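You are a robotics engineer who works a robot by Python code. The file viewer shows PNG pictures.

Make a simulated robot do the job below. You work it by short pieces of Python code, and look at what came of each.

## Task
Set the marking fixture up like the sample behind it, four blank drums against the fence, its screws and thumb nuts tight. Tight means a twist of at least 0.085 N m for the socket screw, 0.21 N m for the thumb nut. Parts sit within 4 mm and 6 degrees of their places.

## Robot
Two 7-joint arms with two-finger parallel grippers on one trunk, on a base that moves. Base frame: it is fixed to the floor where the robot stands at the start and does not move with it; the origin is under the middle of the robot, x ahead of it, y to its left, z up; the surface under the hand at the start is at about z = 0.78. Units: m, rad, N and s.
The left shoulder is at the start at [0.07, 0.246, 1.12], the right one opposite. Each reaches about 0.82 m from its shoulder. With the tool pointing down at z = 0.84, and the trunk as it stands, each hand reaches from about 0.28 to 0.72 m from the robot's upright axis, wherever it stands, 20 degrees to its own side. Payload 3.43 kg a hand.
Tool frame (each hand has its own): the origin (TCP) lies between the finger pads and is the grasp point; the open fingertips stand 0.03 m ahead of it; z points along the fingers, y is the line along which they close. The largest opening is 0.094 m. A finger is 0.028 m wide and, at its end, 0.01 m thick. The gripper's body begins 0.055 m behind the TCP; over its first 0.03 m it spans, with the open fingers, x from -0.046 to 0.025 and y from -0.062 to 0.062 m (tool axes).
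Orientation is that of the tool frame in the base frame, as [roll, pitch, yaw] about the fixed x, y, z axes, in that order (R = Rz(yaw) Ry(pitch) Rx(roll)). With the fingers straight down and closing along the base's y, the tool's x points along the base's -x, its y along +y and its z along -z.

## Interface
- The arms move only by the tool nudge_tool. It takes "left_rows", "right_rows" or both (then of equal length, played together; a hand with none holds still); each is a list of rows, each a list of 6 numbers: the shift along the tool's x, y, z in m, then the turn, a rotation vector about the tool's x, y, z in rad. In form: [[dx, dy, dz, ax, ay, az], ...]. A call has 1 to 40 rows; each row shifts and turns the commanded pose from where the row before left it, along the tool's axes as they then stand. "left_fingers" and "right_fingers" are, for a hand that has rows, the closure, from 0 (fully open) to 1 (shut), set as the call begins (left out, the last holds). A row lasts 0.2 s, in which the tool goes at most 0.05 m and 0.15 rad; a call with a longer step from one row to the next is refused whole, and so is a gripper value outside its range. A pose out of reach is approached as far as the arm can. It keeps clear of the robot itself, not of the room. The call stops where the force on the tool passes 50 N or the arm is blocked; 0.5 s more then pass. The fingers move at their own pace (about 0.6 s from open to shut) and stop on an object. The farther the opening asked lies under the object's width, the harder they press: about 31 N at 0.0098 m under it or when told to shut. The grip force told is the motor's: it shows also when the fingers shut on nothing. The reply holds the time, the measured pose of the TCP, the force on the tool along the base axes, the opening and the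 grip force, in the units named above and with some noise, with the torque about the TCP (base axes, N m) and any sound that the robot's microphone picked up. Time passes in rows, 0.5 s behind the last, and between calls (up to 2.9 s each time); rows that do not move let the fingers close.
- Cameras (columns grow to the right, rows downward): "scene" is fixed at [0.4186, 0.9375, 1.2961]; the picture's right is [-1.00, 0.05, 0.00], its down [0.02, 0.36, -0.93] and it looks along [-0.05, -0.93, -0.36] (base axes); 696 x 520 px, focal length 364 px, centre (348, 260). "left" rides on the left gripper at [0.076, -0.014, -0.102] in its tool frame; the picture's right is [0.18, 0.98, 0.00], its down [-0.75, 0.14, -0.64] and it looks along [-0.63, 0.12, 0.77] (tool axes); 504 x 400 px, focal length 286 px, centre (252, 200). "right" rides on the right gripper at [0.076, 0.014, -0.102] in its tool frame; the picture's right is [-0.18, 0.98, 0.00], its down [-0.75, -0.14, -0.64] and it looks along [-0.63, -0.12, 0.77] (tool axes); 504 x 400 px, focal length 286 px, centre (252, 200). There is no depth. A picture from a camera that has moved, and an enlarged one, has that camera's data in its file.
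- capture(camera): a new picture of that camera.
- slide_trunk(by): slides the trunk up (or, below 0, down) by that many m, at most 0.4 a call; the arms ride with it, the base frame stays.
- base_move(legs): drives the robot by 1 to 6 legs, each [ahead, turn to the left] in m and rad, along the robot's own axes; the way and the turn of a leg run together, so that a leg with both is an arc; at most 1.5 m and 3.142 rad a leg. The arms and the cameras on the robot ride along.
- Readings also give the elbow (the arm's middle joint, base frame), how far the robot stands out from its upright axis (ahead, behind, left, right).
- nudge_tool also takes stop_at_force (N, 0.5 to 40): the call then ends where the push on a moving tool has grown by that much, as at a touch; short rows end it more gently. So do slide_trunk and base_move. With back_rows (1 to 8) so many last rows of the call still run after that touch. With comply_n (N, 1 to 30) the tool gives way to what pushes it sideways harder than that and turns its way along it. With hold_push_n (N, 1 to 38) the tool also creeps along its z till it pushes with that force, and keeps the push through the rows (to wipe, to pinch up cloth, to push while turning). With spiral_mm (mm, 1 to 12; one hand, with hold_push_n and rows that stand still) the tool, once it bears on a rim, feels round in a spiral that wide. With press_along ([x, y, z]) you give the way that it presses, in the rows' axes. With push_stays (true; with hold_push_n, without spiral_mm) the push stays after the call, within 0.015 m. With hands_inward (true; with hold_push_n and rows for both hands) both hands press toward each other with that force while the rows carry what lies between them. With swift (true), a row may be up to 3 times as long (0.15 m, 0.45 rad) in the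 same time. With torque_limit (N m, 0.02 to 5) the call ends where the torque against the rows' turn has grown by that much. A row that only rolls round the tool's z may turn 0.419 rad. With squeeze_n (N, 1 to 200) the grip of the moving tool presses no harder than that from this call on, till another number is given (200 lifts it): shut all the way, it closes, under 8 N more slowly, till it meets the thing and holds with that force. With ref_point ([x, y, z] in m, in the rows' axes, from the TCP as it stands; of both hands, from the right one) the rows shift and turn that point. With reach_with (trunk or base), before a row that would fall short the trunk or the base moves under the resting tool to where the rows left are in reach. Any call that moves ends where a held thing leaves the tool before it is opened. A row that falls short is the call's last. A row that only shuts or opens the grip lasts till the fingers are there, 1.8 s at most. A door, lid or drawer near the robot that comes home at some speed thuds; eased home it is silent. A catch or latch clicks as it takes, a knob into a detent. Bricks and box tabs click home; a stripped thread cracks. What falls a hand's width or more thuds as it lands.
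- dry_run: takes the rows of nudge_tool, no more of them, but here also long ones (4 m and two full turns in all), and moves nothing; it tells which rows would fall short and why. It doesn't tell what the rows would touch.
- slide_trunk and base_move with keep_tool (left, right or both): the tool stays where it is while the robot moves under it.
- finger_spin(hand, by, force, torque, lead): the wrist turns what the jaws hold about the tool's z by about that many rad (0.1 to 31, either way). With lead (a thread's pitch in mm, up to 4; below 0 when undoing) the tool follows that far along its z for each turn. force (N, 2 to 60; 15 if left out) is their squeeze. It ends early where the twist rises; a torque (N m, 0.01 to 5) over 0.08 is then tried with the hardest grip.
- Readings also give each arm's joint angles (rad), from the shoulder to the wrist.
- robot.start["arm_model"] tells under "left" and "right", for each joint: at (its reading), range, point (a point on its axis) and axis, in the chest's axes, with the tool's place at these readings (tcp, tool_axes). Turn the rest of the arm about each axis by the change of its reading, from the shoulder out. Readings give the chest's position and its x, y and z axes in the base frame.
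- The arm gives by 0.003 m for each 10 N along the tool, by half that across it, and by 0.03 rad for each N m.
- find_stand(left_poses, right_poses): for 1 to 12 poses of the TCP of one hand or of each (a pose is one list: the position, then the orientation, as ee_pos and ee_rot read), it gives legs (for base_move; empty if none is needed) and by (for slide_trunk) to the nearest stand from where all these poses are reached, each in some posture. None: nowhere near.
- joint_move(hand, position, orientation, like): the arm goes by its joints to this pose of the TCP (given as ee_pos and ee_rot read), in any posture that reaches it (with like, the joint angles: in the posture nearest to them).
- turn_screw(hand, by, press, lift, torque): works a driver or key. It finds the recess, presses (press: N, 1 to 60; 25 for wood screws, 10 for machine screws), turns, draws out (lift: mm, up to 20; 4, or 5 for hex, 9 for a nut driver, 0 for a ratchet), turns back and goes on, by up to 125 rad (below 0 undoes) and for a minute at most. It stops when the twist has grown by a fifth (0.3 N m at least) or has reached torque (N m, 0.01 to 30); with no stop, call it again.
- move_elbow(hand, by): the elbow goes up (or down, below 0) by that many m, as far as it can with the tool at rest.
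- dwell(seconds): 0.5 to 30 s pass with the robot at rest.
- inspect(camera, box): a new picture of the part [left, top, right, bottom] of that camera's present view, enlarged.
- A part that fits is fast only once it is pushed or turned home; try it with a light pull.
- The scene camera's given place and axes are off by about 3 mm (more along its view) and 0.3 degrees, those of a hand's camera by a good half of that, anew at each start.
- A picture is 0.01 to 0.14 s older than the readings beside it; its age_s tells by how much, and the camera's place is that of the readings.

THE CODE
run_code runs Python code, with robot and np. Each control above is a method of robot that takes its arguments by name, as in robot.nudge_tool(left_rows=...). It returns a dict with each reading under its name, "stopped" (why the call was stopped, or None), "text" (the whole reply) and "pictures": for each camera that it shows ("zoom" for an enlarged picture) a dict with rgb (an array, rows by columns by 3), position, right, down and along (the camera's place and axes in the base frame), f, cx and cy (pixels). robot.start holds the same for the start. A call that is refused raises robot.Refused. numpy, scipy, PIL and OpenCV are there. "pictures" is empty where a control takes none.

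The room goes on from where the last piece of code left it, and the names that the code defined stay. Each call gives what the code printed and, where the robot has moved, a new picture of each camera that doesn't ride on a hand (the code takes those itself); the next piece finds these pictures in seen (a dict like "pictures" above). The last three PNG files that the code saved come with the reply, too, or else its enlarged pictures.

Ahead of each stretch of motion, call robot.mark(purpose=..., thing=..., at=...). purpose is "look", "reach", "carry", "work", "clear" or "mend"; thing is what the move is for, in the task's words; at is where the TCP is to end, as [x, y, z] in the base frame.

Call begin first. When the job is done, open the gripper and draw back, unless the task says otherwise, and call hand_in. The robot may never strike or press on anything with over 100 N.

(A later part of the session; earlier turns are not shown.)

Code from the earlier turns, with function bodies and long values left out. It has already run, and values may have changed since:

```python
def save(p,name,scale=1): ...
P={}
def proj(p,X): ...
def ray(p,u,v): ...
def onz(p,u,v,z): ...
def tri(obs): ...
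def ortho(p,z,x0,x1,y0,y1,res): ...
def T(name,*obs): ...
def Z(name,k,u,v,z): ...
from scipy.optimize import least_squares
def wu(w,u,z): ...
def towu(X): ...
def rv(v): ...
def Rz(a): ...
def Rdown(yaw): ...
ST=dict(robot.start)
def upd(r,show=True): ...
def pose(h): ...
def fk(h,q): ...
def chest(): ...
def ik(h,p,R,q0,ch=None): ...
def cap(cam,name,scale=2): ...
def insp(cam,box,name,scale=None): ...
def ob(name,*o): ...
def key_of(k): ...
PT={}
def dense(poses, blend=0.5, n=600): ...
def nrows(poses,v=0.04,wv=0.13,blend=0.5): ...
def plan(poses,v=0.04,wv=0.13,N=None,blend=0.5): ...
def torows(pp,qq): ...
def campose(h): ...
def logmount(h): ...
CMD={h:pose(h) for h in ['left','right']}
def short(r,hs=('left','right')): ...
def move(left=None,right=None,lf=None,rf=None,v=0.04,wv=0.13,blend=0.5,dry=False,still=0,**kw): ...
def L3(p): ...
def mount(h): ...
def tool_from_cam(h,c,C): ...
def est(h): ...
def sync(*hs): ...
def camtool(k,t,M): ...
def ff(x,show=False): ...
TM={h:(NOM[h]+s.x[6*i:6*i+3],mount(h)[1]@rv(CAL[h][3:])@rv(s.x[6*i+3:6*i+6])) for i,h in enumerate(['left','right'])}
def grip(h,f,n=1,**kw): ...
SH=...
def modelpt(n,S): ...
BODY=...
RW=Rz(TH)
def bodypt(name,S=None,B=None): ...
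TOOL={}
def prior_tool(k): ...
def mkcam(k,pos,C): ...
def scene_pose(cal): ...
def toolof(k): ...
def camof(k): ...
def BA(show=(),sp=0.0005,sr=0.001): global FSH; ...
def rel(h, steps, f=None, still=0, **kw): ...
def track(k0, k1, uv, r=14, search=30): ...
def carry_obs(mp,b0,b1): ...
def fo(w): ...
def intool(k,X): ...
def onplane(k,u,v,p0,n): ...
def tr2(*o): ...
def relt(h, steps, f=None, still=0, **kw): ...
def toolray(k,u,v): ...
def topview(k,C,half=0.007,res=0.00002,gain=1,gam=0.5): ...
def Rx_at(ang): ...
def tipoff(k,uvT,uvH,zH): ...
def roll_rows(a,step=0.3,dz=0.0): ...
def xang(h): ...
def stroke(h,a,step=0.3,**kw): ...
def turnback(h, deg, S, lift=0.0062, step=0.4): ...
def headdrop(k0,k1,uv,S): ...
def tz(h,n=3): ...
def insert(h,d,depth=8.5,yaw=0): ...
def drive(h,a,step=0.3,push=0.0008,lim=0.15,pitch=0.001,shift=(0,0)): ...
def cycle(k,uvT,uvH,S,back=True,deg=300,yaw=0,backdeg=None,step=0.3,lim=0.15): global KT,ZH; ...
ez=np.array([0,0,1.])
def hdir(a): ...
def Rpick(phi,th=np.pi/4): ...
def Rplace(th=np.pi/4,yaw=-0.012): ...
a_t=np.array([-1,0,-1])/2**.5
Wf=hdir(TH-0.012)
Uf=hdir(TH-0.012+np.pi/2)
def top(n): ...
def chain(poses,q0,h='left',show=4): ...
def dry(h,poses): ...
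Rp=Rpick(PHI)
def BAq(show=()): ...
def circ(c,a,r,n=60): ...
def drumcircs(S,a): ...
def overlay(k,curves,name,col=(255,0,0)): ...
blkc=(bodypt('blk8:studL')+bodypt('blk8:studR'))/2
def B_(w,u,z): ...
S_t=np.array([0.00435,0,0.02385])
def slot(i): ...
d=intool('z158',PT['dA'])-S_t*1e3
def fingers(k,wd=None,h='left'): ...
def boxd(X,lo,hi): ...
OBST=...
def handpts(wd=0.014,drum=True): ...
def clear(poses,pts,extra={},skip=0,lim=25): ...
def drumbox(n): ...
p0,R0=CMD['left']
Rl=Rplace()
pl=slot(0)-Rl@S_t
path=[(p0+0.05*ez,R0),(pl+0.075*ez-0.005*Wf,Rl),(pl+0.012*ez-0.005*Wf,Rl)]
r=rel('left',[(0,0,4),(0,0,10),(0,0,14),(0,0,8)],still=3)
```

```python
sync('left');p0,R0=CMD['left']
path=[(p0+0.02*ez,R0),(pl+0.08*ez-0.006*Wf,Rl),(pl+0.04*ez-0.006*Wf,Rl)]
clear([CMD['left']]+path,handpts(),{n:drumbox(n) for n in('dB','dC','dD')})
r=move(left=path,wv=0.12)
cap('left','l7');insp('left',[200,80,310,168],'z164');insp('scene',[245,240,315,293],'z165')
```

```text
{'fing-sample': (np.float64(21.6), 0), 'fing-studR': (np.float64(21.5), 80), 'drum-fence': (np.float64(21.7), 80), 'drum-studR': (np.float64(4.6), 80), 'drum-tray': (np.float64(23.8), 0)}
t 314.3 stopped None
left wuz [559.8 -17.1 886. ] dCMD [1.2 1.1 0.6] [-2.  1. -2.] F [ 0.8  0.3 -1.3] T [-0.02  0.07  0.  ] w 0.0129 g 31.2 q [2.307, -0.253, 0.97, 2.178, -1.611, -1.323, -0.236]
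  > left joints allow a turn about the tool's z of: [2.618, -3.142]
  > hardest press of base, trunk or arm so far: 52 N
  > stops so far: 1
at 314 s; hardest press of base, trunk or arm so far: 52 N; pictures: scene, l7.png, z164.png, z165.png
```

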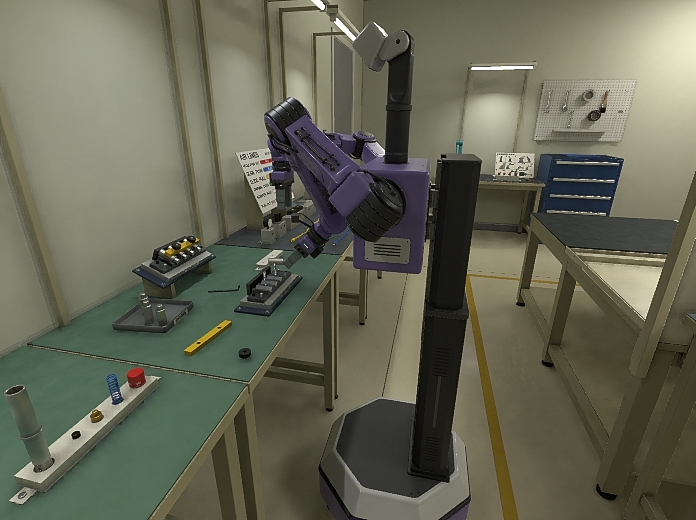

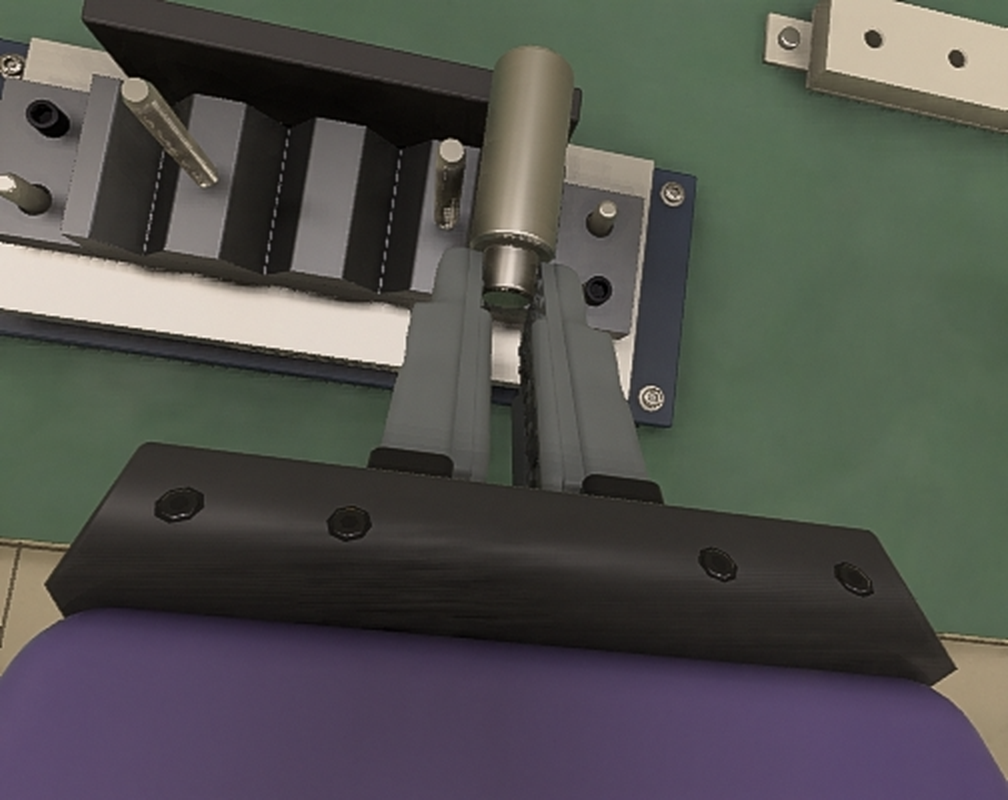

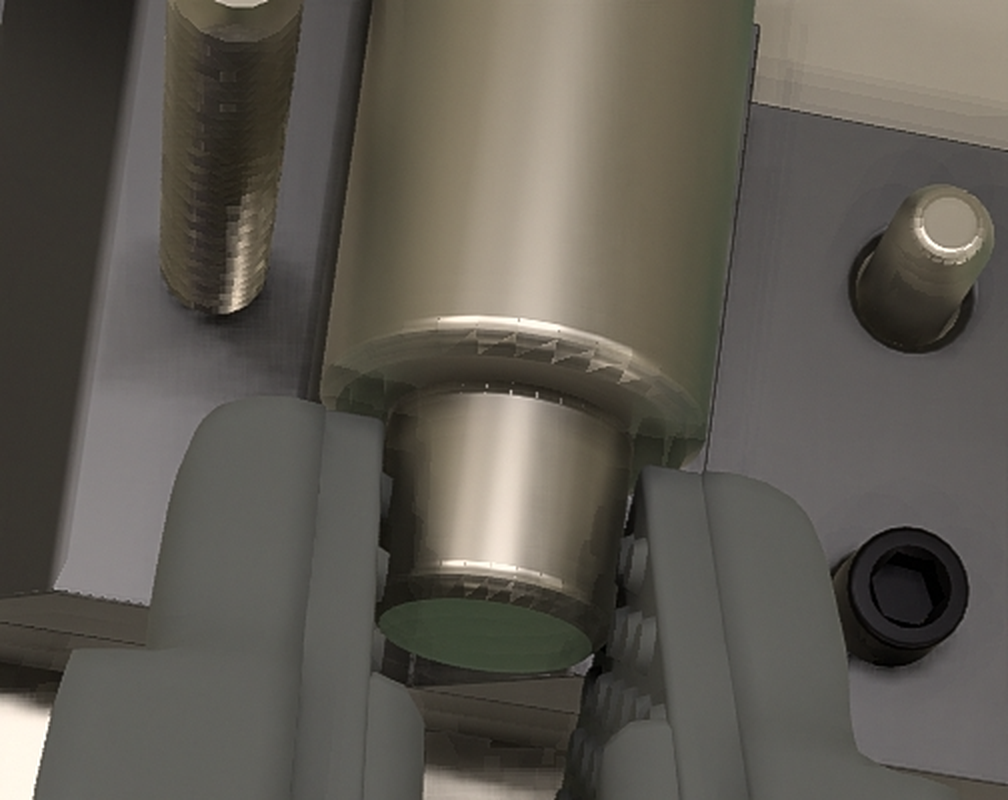

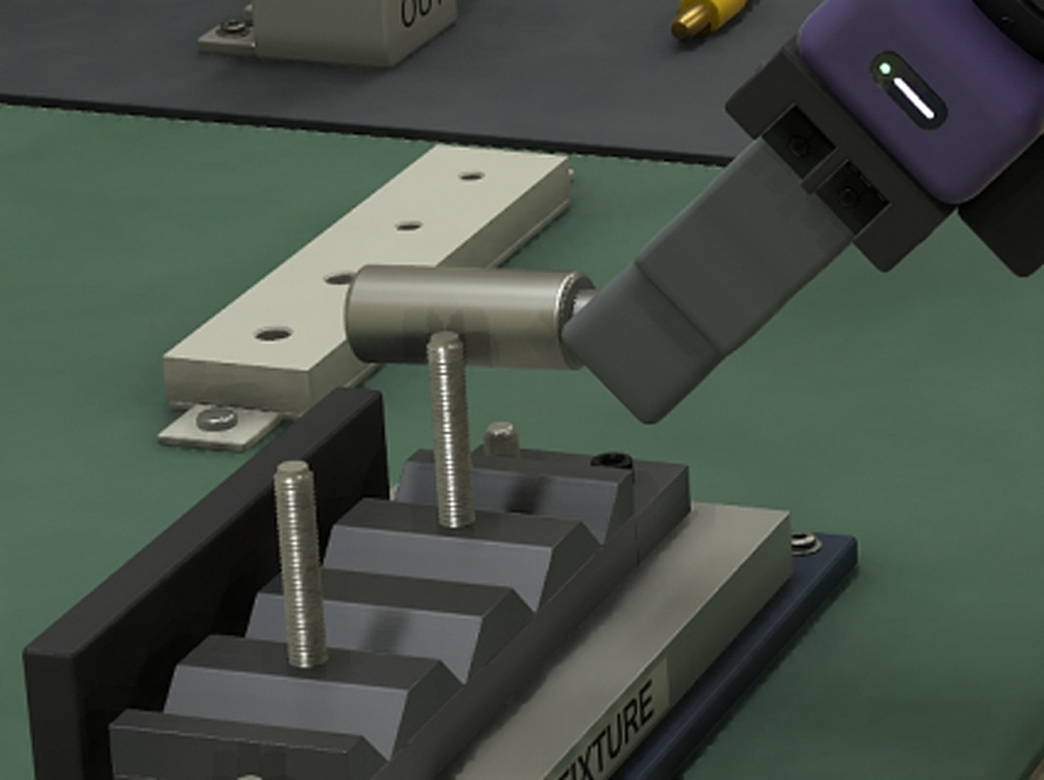

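```python
insp('left',[200,10,340,121],'z166')
def held(k,dr=0,ds=(0,0,0)):
    p,R=toolof(k);piv=S_t-a_t*0.005+np.array(ds)/1e3;a=rv(np.array([0,-dr,0]))@a_t
    return p+R@(piv+a*0.005),R@a
def fixlines():
    o=[]
    for w in(-25.8,25.8):
        o.append([B_(w,u,z) for u,z in [(-75.8,826.1)]+sum([[(c-10,826.1),(c,816.1),(c+10,826.1)] for c in(-57,-19,19,57)],[])+[(75.8,826.1)]])
    o.append([B_(34.1,-75.2,839.7),B_(34.1,73.2,839.7),B_(44.5,73.2,839.7),B_(44.5,-75.2,839.7),B_(34.1,-75.2,839.7)])
    for u in(-38,38): o+=[circ(B_(0,u,870.1),ez,0.0031),circ(B_(0,u,826.1),ez,0.004)]
    return o
S,a=held('z164',0.06,-a_t*0.6);print(towu(S)*1e3,towu(a))
for k,n in(('z165','o1'),('z166','o2'),('z164','o3')): overlay(k,drumcircs(S,a)+fixlines(),n)
```

```text
[580.0307 -16.2236 871.5255] [-0.9981  0.0132  0.0601]
at 314 s; hardest press of base, trunk or arm so far: 52 N; pictures: o1.png, o2.png, o3.png
```

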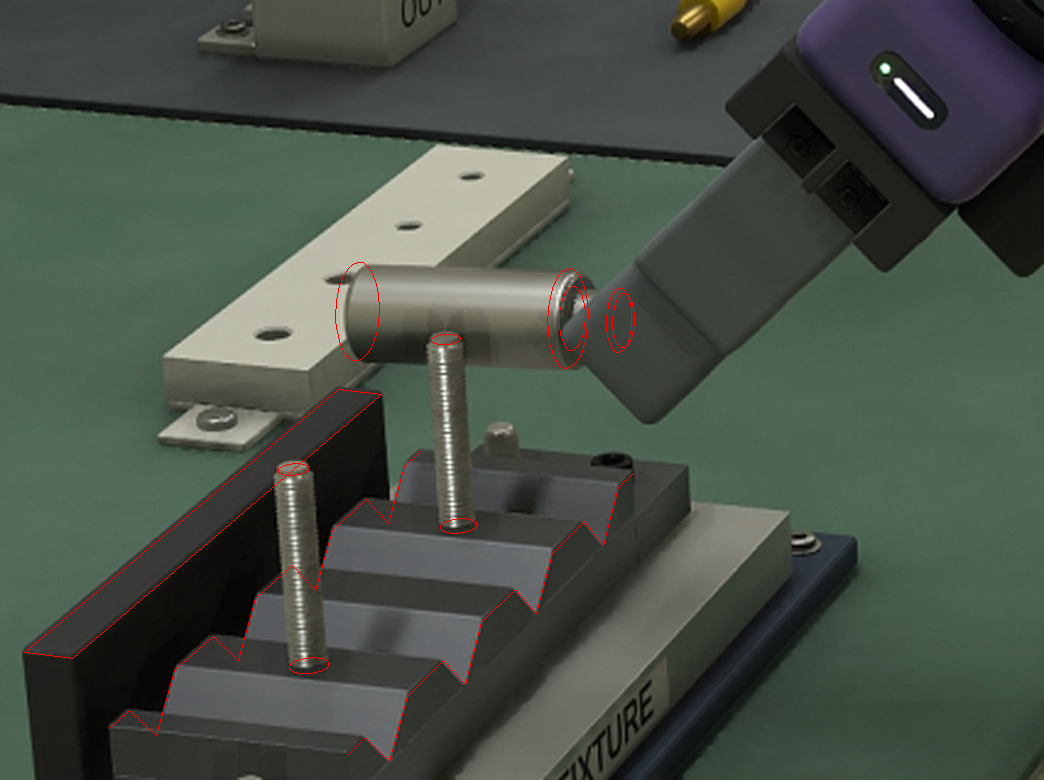

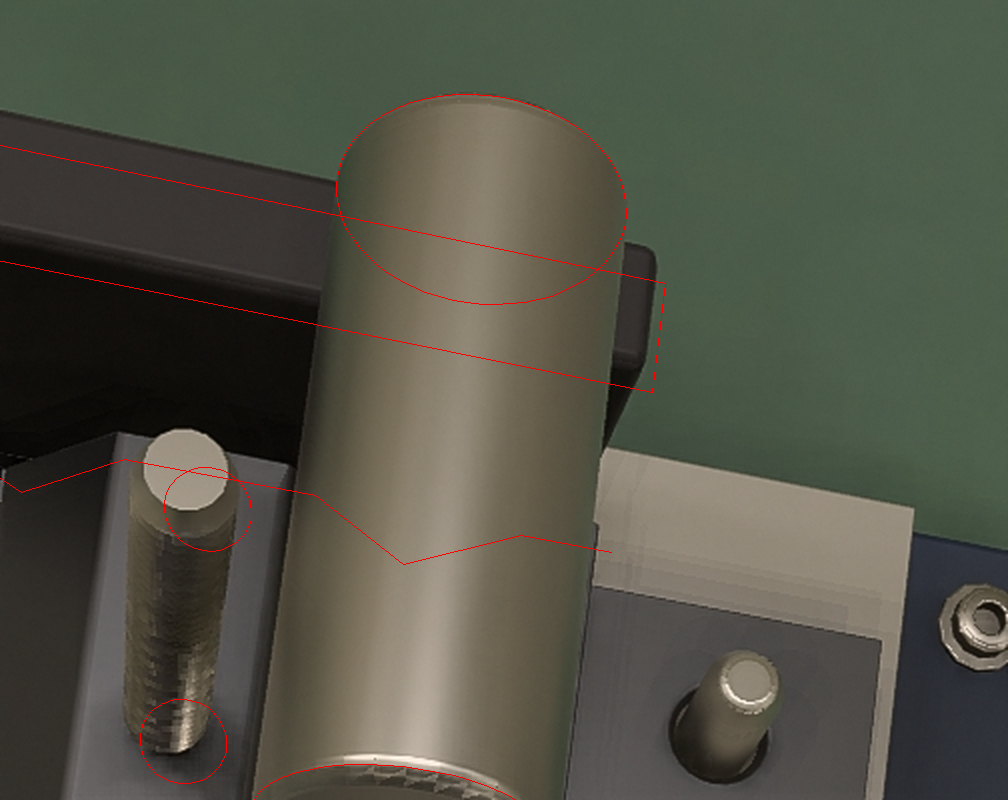

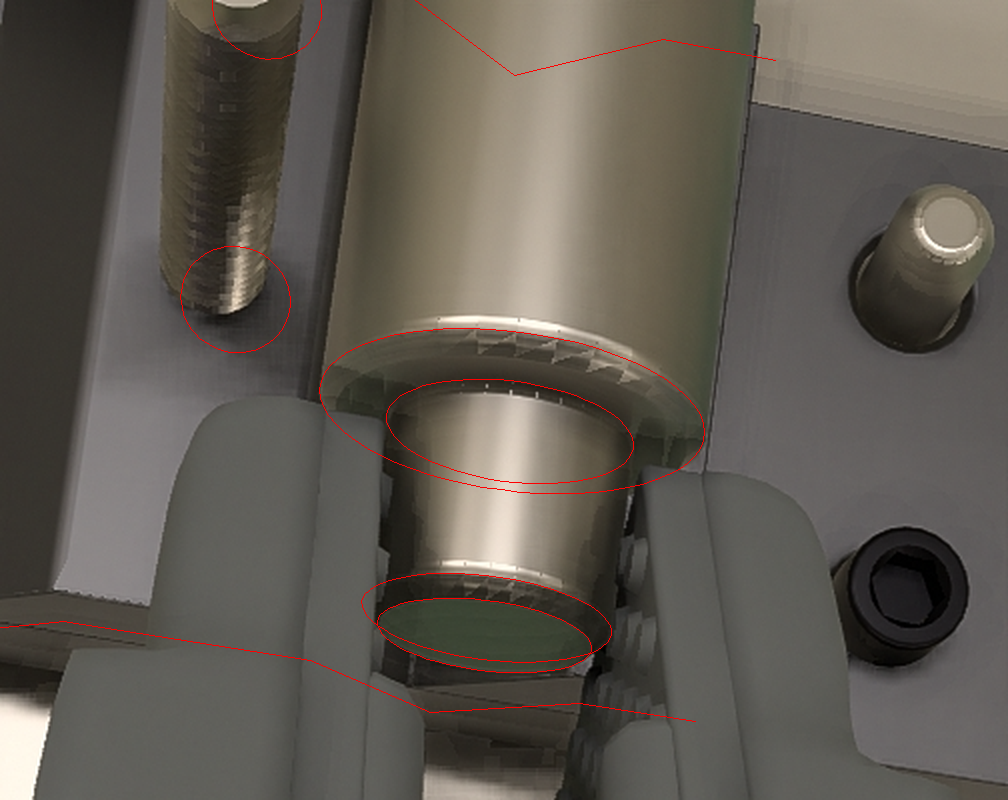

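```python
def pnp(obs,sp=0.003,sr=0.004):
    k0=obs[0][0];p,R=prior_tool(k0);t,M=TM[P[k0]['cam']]
    def f(x):
        Rr=rv(x[3:])@R;pp=p+x[:3];o=[]
        for k,u,v,X in obs:
            c=mkcam(k,pp+Rr@t,Rr@M);d=np.linalg.norm(X-c['position']);o.append((proj(c,X)-[u,v])/np.hypot(1,0.0002*c['f']/d))
        return np.r_[np.concatenate(o),x[:3]/sp,x[3:]/sr]
    s=least_squares(f,np.zeros(6),x_scale=1e-3);x=s.x;TOOL[key_of(k0)]=(p+x[:3],rv(x[3:])@R)
    print('off',(towu(x[:3])*1e3).round(1),(towu(x[3:])*1e3).round(1),'res',s.fun[:-6].round(1));return x
sR,sL=bodypt('blk8:studR'),bodypt('blk8:studL')
x=pnp([('z166',186,469,sR),('l7',136,93,sL),('z164',909,587,PT['scrR']),('l7',43,114,PT['scrL']),('z166',657,248,bodypt('fix:fRB')),('z166',912,508,RW@(BODY['fix'][:3]+rv(BODY['fix'][3:])@np.array([SH['pw'],-SH['pu'],0])))][:5])
S,a=held('z164',0.06,-a_t*0.6);print(towu(S)*1e3,towu(a),towu(slot(0))*1e3)
for k,n in(('z165','o1'),('z166','o2'),('l7','o3')): overlay(k,drumcircs(S,a)+fixlines(),n)
```

```text
off [-1.9 -2.8 -0.1] [12.4 -0.9  5. ] res [-2.1  2.1  1.6  0.1  5.6 -4.3 -2.8 -3.4 -2.7  4. ]
[578.1928 -18.7273 871.4706] [-0.9982  0.0075  0.0593] [584.5335 -18.5158 831.6   ]
at 314 s; hardest press of base, trunk or arm so far: 52 N; pictures: o1.png, o2.png, o3.png
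```

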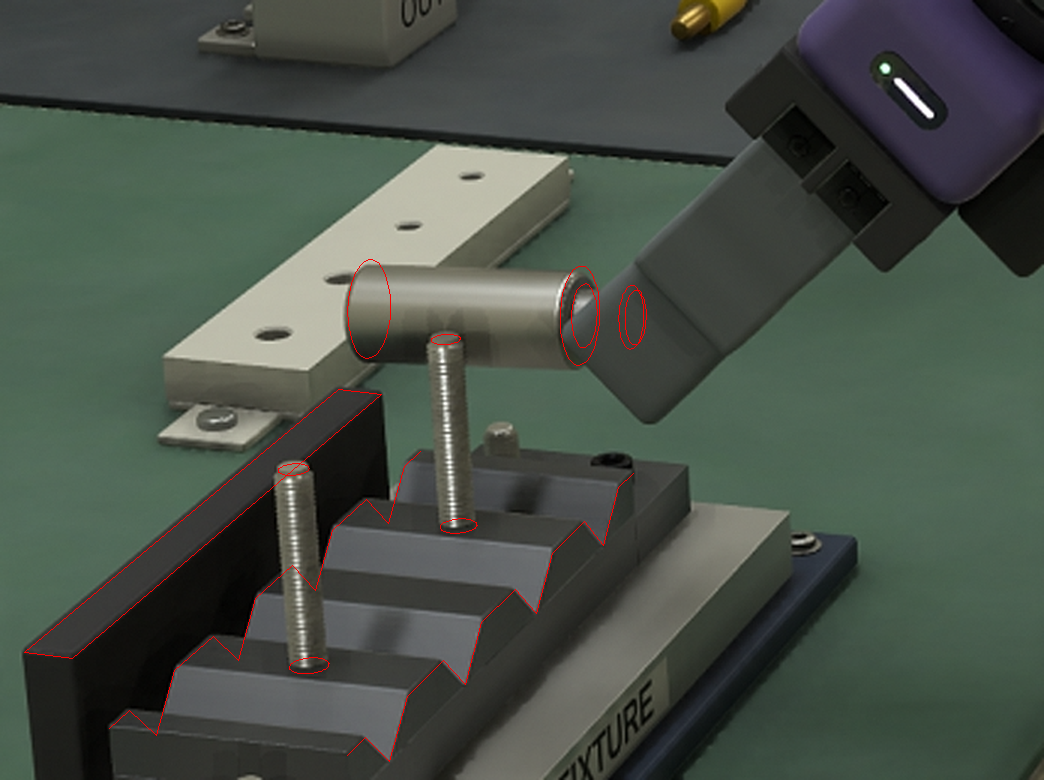

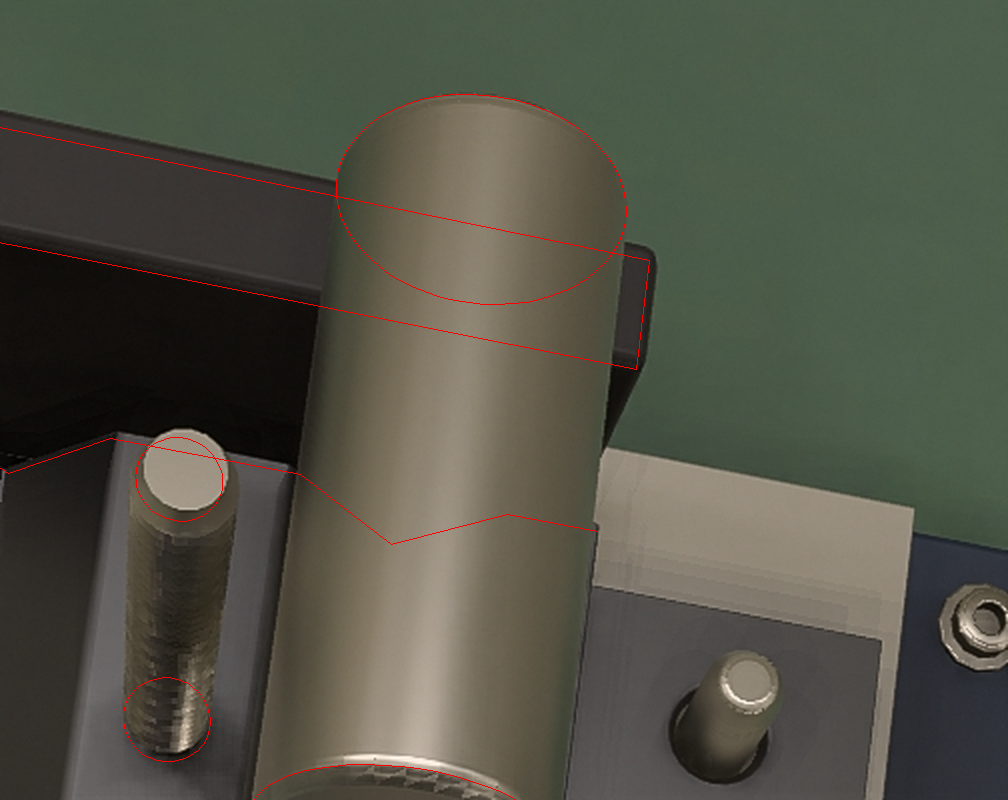

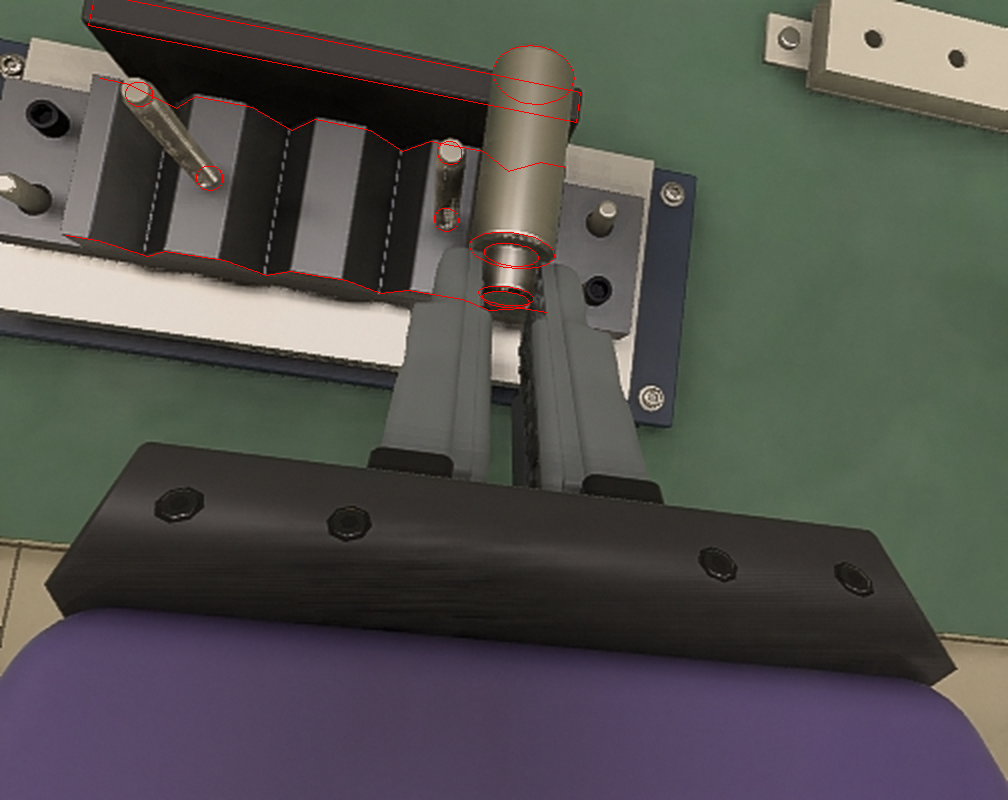

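```python
r=rel('left',[(1,0,-7),(1,0,-12),(1,0,-10),(0,0,-6),(0,0,-3),(0,0,-1)],still=2);print(towu(np.array(r.get('left_mean force'))))
insp('left',[200,10,340,121],'z167');insp('scene',[245,255,305,300],'z168')
```

```text
t 316.0 stopped None
left wuz [561.3 -16.8 847.2] dCMD [-1.1 -0.9  1.2] [ 1. -6. -3.] F [-0.5 -0.5 -0.2] T [ 0.01 -0.06 -0.05] w 0.0128 g 31.2 q [2.046, -0.204, 0.929, 2.126, -1.724, -1.52, -0.187]
  > left joints allow a turn about the tool's z of: [2.793, -3.316]
  > hardest press of base, trunk or arm so far: 52 N
  > stops so far: 1
[-0.1915 -1.2023 -0.27  ]
at 316 s; hardest press of base, trunk or arm so far: 52 N; pictures: scene, z167.png, z168.png
```

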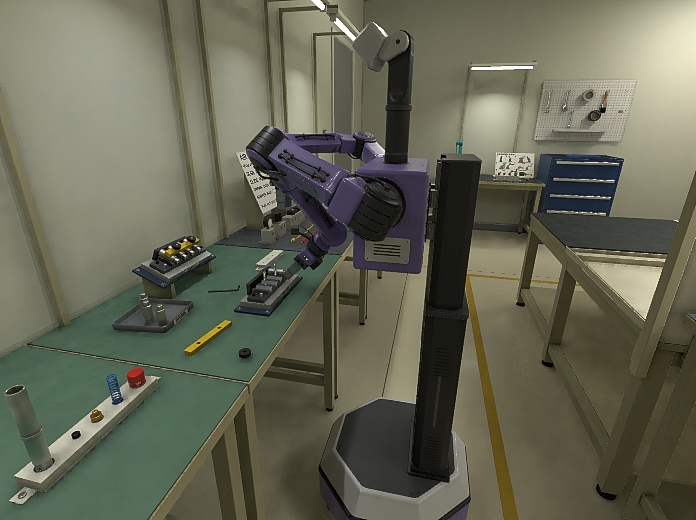

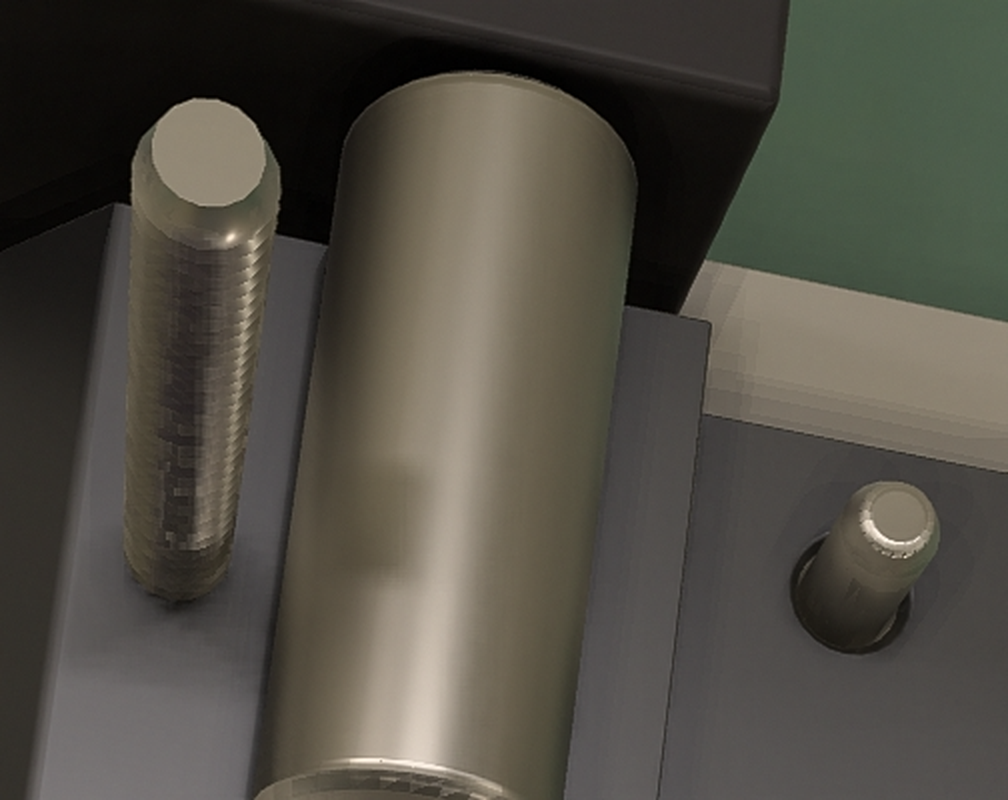

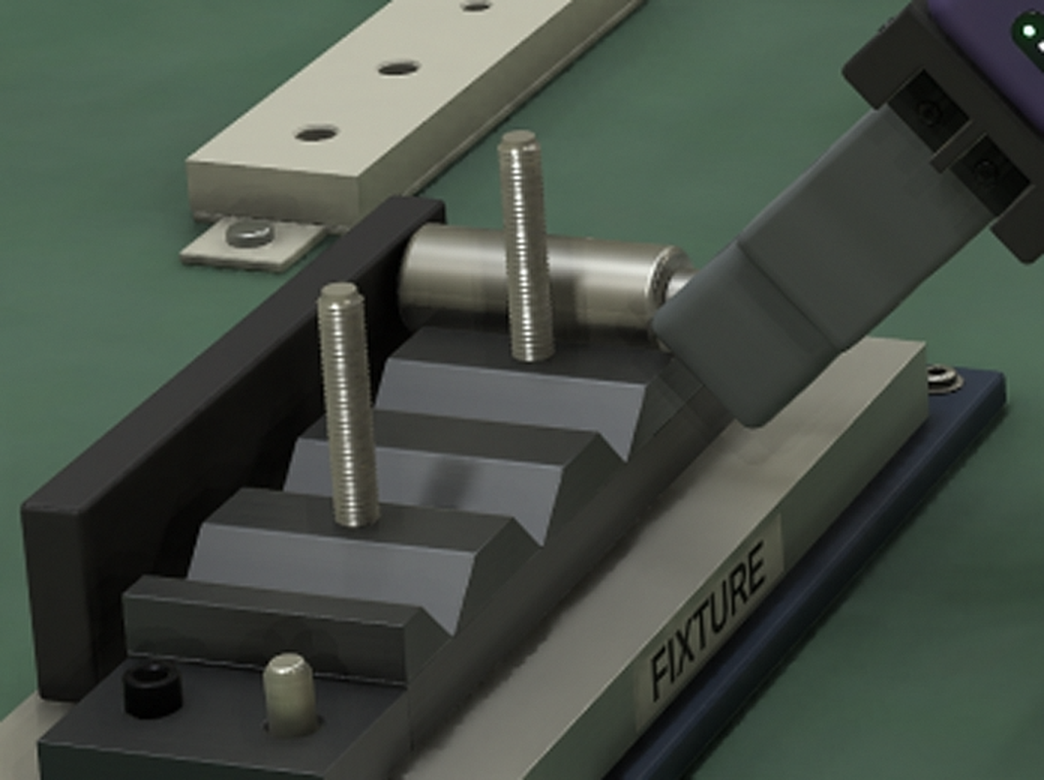

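```python
robot.mark(purpose='work',thing='blank drum against the fence',at=L3(pose('left')[0]+0.004*Wf))
r=rel('left',[(1.0,-0.05,-0.05)]*7,stop_at_force=4)
insp('left',[200,10,340,121],'z169');insp('scene',[245,255,305,300],'z170')
overlay('z170',drumcircs(slot(0),-Wf)+fixlines(),'o1')
```

```text
t 317.9 stopped stopped in row 7 (left hand): the force on the tool changed by as much as was asked; the commanded pose now lies on the row's line, as far along as the tool got
left wuz [563.2 -18.1 846.1] dCMD [-5.3 -1.8 -0.3] [1. 1. 2.] F [-0.3  0.3  0.1] T [ 0.03  0.03 -0.05] w 0.0128 g 31.0 q [2.044, -0.201, 0.927, 2.119, -1.724, -1.513, -0.197]
  > left joints allow a turn about the tool's z of: [2.618, -3.316]
  > hardest press of base, trunk or arm so far: 52 N
  > stops so far: 1
  > stopped in row 7 (left hand): the force on the tool changed by as much as was asked; the commanded pose now lies on the row's line, as far along as the tool got
at 318 s; hardest press of base, trunk or arm so far: 52 N; pictures: scene, z169.png, z170.png, o1.png
```

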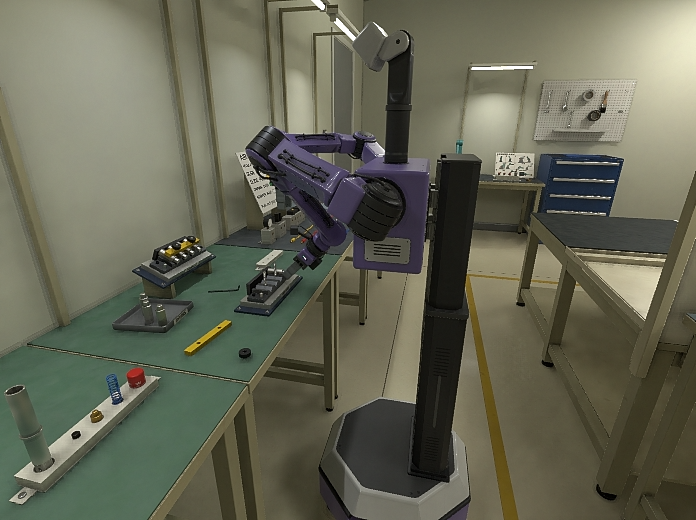

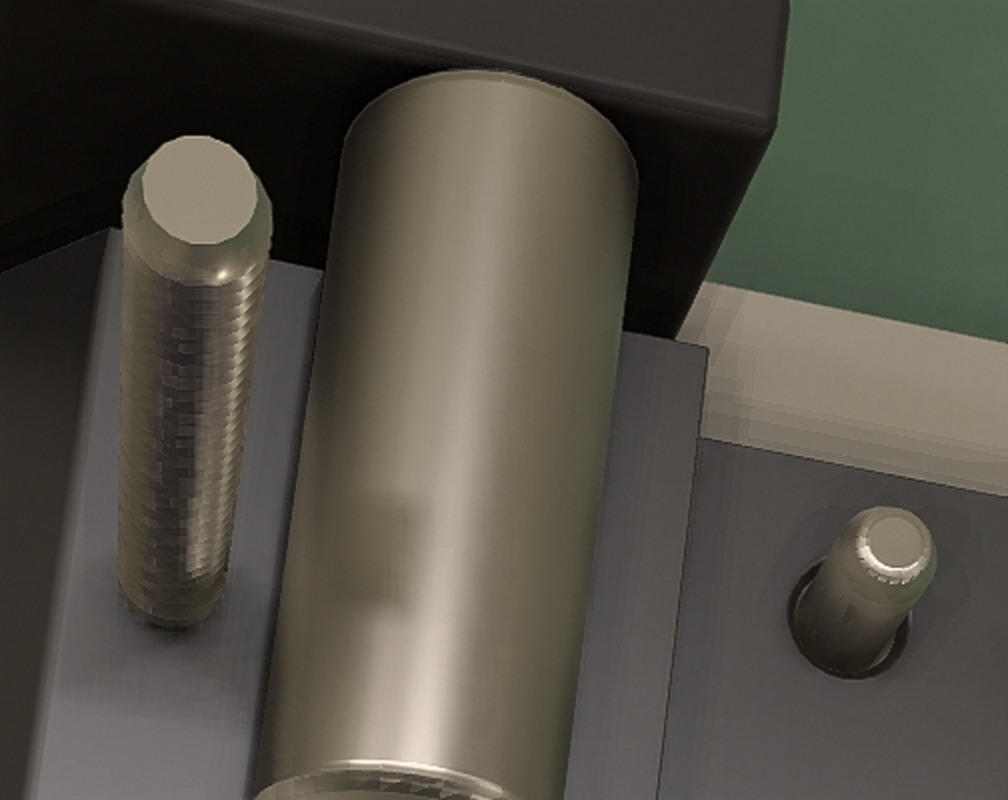

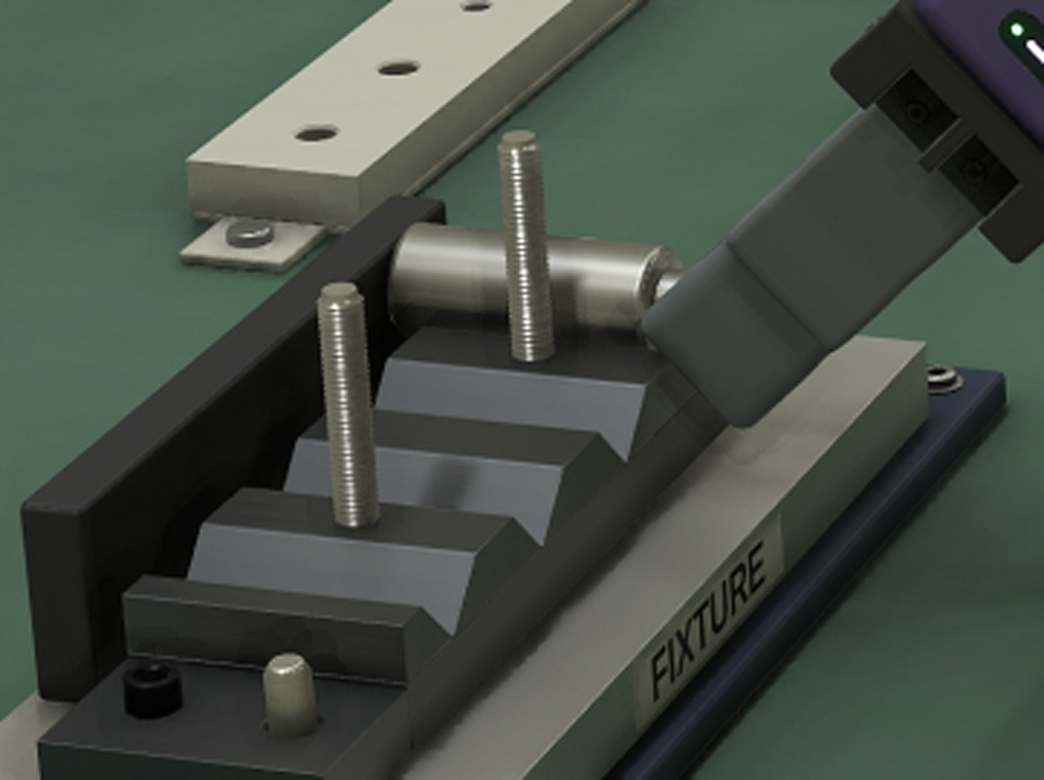

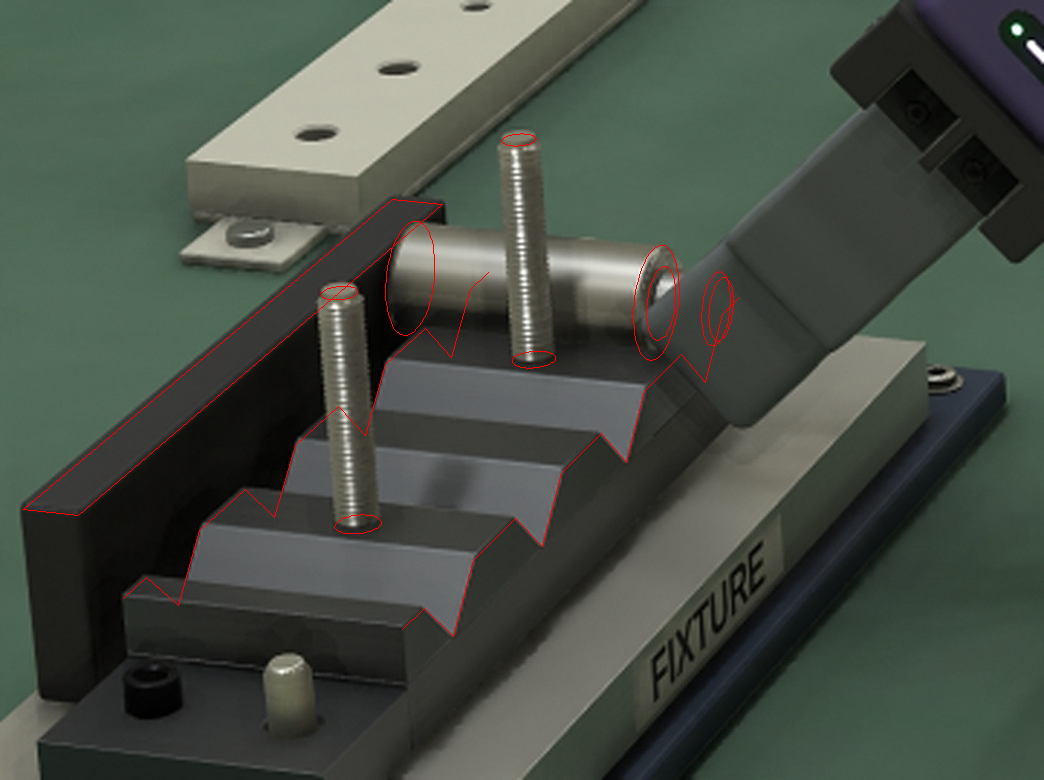

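```python
r=rel('left',[(0.9,0,0),(0.7,0,0)],still=2);print(towu(np.array(r.get('left_mean force'))))
insp('left',[200,10,340,121],'z171');insp('scene',[245,255,305,300],'z172')
overlay('z172',drumcircs(slot(0),-Wf)+fixlines(),'o1')
for uv in[(895,540),(200,189),(708,349),(770,125)]: print(uv,track('z169','z171',uv))
```

```text
t 318.7 stopped None
left wuz [563.3 -18.  846.2] dCMD [-2.  -1.8  0.5] [-1.  4. -2.] F [-3.1 -0.6 -0.2] T [0.   0.06 0.  ] w 0.0128 g 30.8 q [2.044, -0.199, 0.925, 2.119, -1.728, -1.51, -0.199]
  > left joints allow a turn about the tool's z of: [2.618, -3.316]
  > hardest press of base, trunk or arm so far: 52 N
  > stops so far: 1
[-3.8341 -1.3733 -0.61  ]
(895, 540) (np.float64(894.8622510433197), np.float64(540.3434324860573), np.float32(0.7072673))
(200, 189) (np.float64(188.0333707779646), np.float64(190.47918838262558), np.float32(0.49881825))
(708, 349) (np.float64(707.6139469444752), np.float64(348.77155734598637), np.float32(0.9750245))
(770, 125) (np.float64(769.9613296426833), np.float64(124.44290938973427), np.float32(0.9907105))
at 319 s; hardest press of base, trunk or arm so far: 52 N; pictures: scene, z171.png, z172.png, o1.png
```

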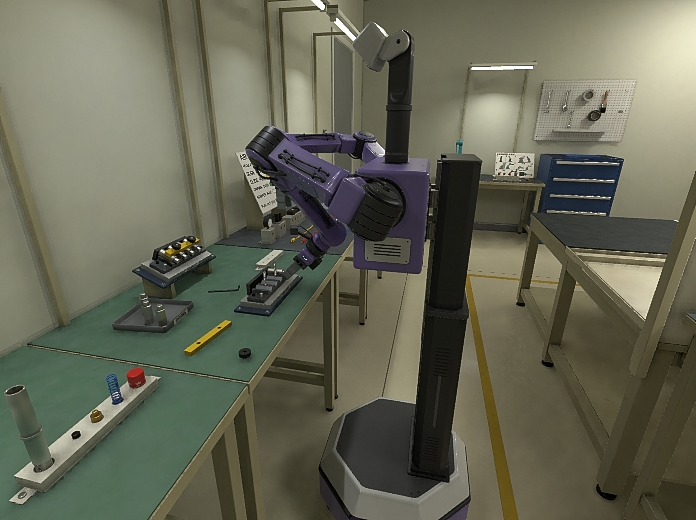

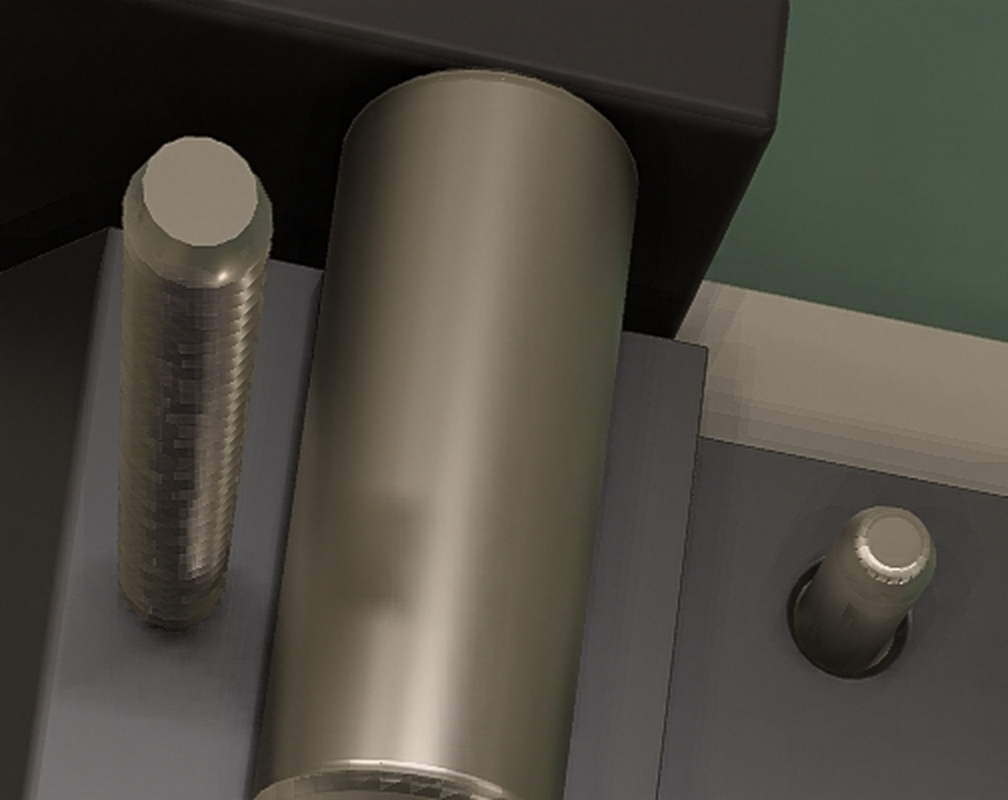

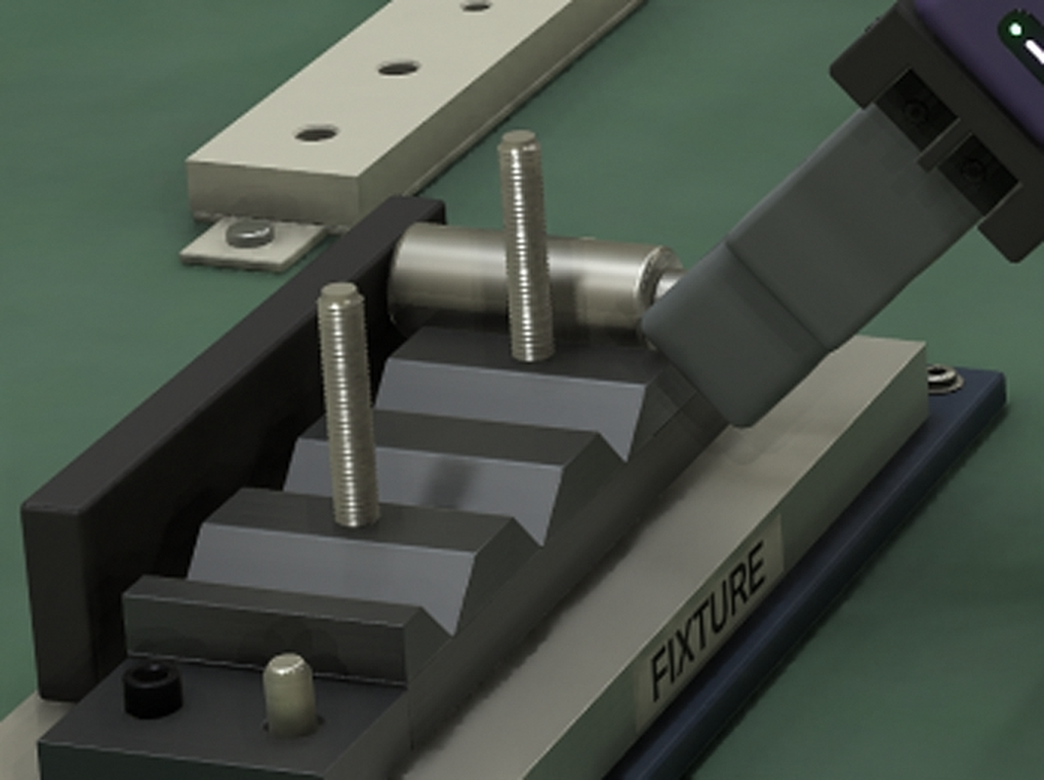

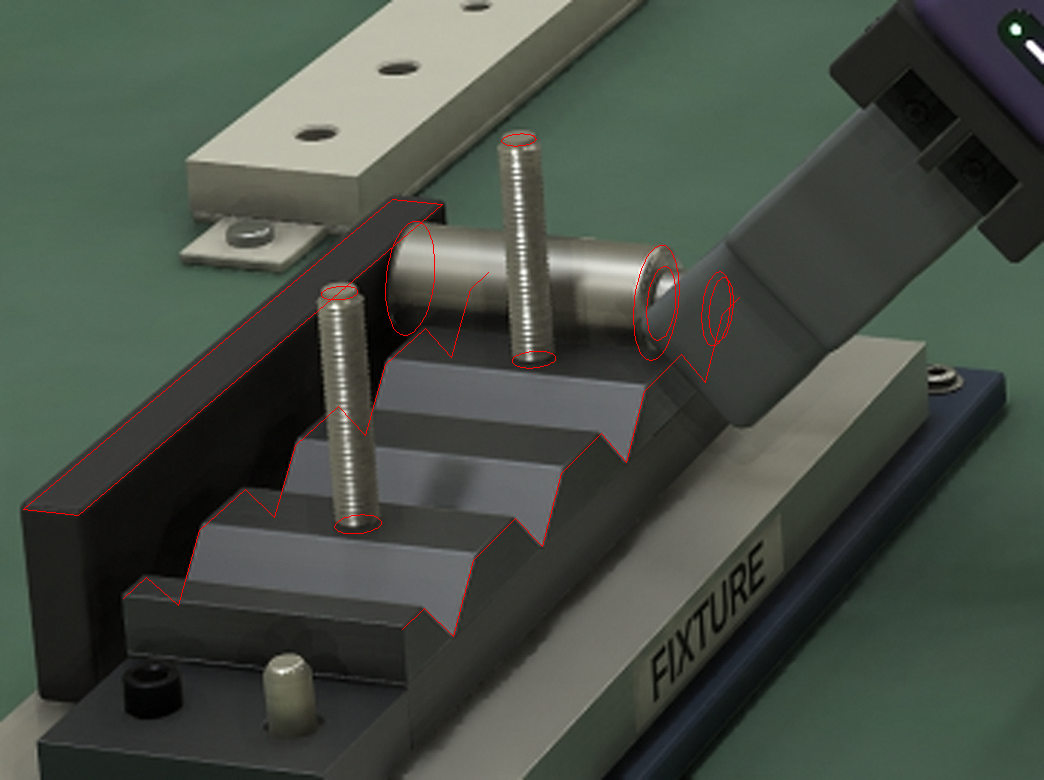

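```python
PL0=est('left')
def release_and_go(n,up=0.05,wd=0.030):
    sync('left');p0,R0=CMD['left']
    robot.mark(purpose='clear',thing='blank drum',at=L3(p0+0.012*ez-0.006*Wf))
    r=rel('left',[(0,0,0),(0,0,0),(-3,0,4),(-3,0,9)],f=fo(wd))
    p0,R0=CMD['left'];g=PT[n]-Rp@S_t;pre=g-0.018*Rp[:,2]
    robot.mark(purpose='reach',thing='blank drum',at=L3(g))
    path=[(p0+up*ez+0.005*Wf,R0),(pre-0.03*Rp[:,2]+0.02*ez,Rp),(pre,Rp)]
    return path
sync('left');p0,R0=CMD['left'];g=PT['dB']-Rp@S_t;pre=g-0.018*Rp[:,2]
tp=[(p0+0.013*ez-0.006*Wf,R0),(p0+0.063*ez,R0),(pre-0.03*Rp[:,2]+0.02*ez,Rp),(pre,Rp)]
clear([CMD['left']]+tp,handpts(0.03,False),{n:drumbox(n) for n in('dB','dC','dD')},skip=2);dry('left',tp)
```

```text
{'fing-block': (np.float64(10.7), 2), 'fing-plate': (np.float64(22.3), 2), 'fing-studL': (np.float64(2.5), 22), 'fing-studR': (np.float64(15.1), 16), 'fing-dB': (np.float64(9.9), 80)}
every row is in reach
at 319 s; hardest press of base, trunk or arm so far: 52 N; pictures: scene
```

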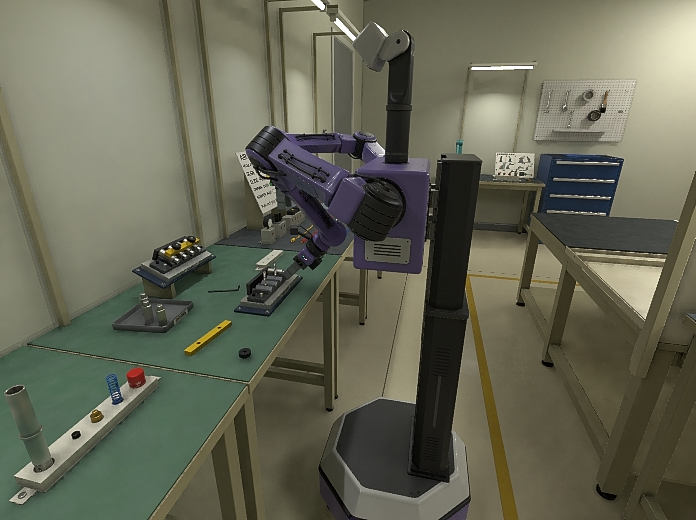

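```python
tp=[(p0+0.013*ez-0.006*Wf,R0),(p0+0.088*ez,R0),(pre-0.03*Rp[:,2]+0.02*ez,Rp),(pre,Rp)]
clear([CMD['left']]+tp,handpts(0.03,False),{n:drumbox(n) for n in('dB','dC','dD')},skip=2)
path=release_and_go('dB',0.075)
r=move(left=path,wv=0.14)
insp('left',[200,70,310,158],'z173');insp('scene',[245,255,305,300],'z174')
overlay('z173',drumcircs(PT['dB'],ez)+fingers('z173'),'o1');print(intool('z173',PT['dB']))
overlay('z174',drumcircs(slot(0),-Wf)+fixlines(),'o2')
```

```text
{'fing-block': (np.float64(10.9), 2), 'fing-plate': (np.float64(22.6), 2), 'fing-studL': (np.float64(21.4), 24), 'fing-studR': (np.float64(20.2), 2), 'fing-dB': (np.float64(9.9), 80)}
t 321.1 stopped None
left wuz [559.2 -17.9 857.6] dCMD [ 1.3 -1.8 -1.9] [ 2. -6.  3.] F [ 0.9 -0.1  0.3] T [0.01 0.   0.02] w 0.0299 g 0.0 q [2.08, -0.188, 0.955, 2.147, -1.693, -1.518, -0.201]
  > left joints allow a turn about the tool's z of: [2.793, -3.316]
  > hardest press of base, trunk or arm so far: 52 N
  > stops so far: 1
t 326.1 stopped None
left wuz [795.8 315.1 877.9] dCMD [-0.  -2.  -1.2] [-1.  3. -2.] F [-0.4  0.5  0.4] T [ 0.01 -0.03 -0.01] w 0.0299 g 0.0 q [1.726, 1.091, 1.073, 1.501, -0.538, -0.787, -0.873]
  > left joints allow a turn about the tool's z of: [2.269, -4.887]
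  > hardest press of base, trunk or arm so far: 52 N
  > stops so far: 1
[ 4.75  0.71 40.38]
at 326 s; hardest press of base, trunk or arm so far: 52 N; pictures: scene, z174.png, o1.png, o2.png
```

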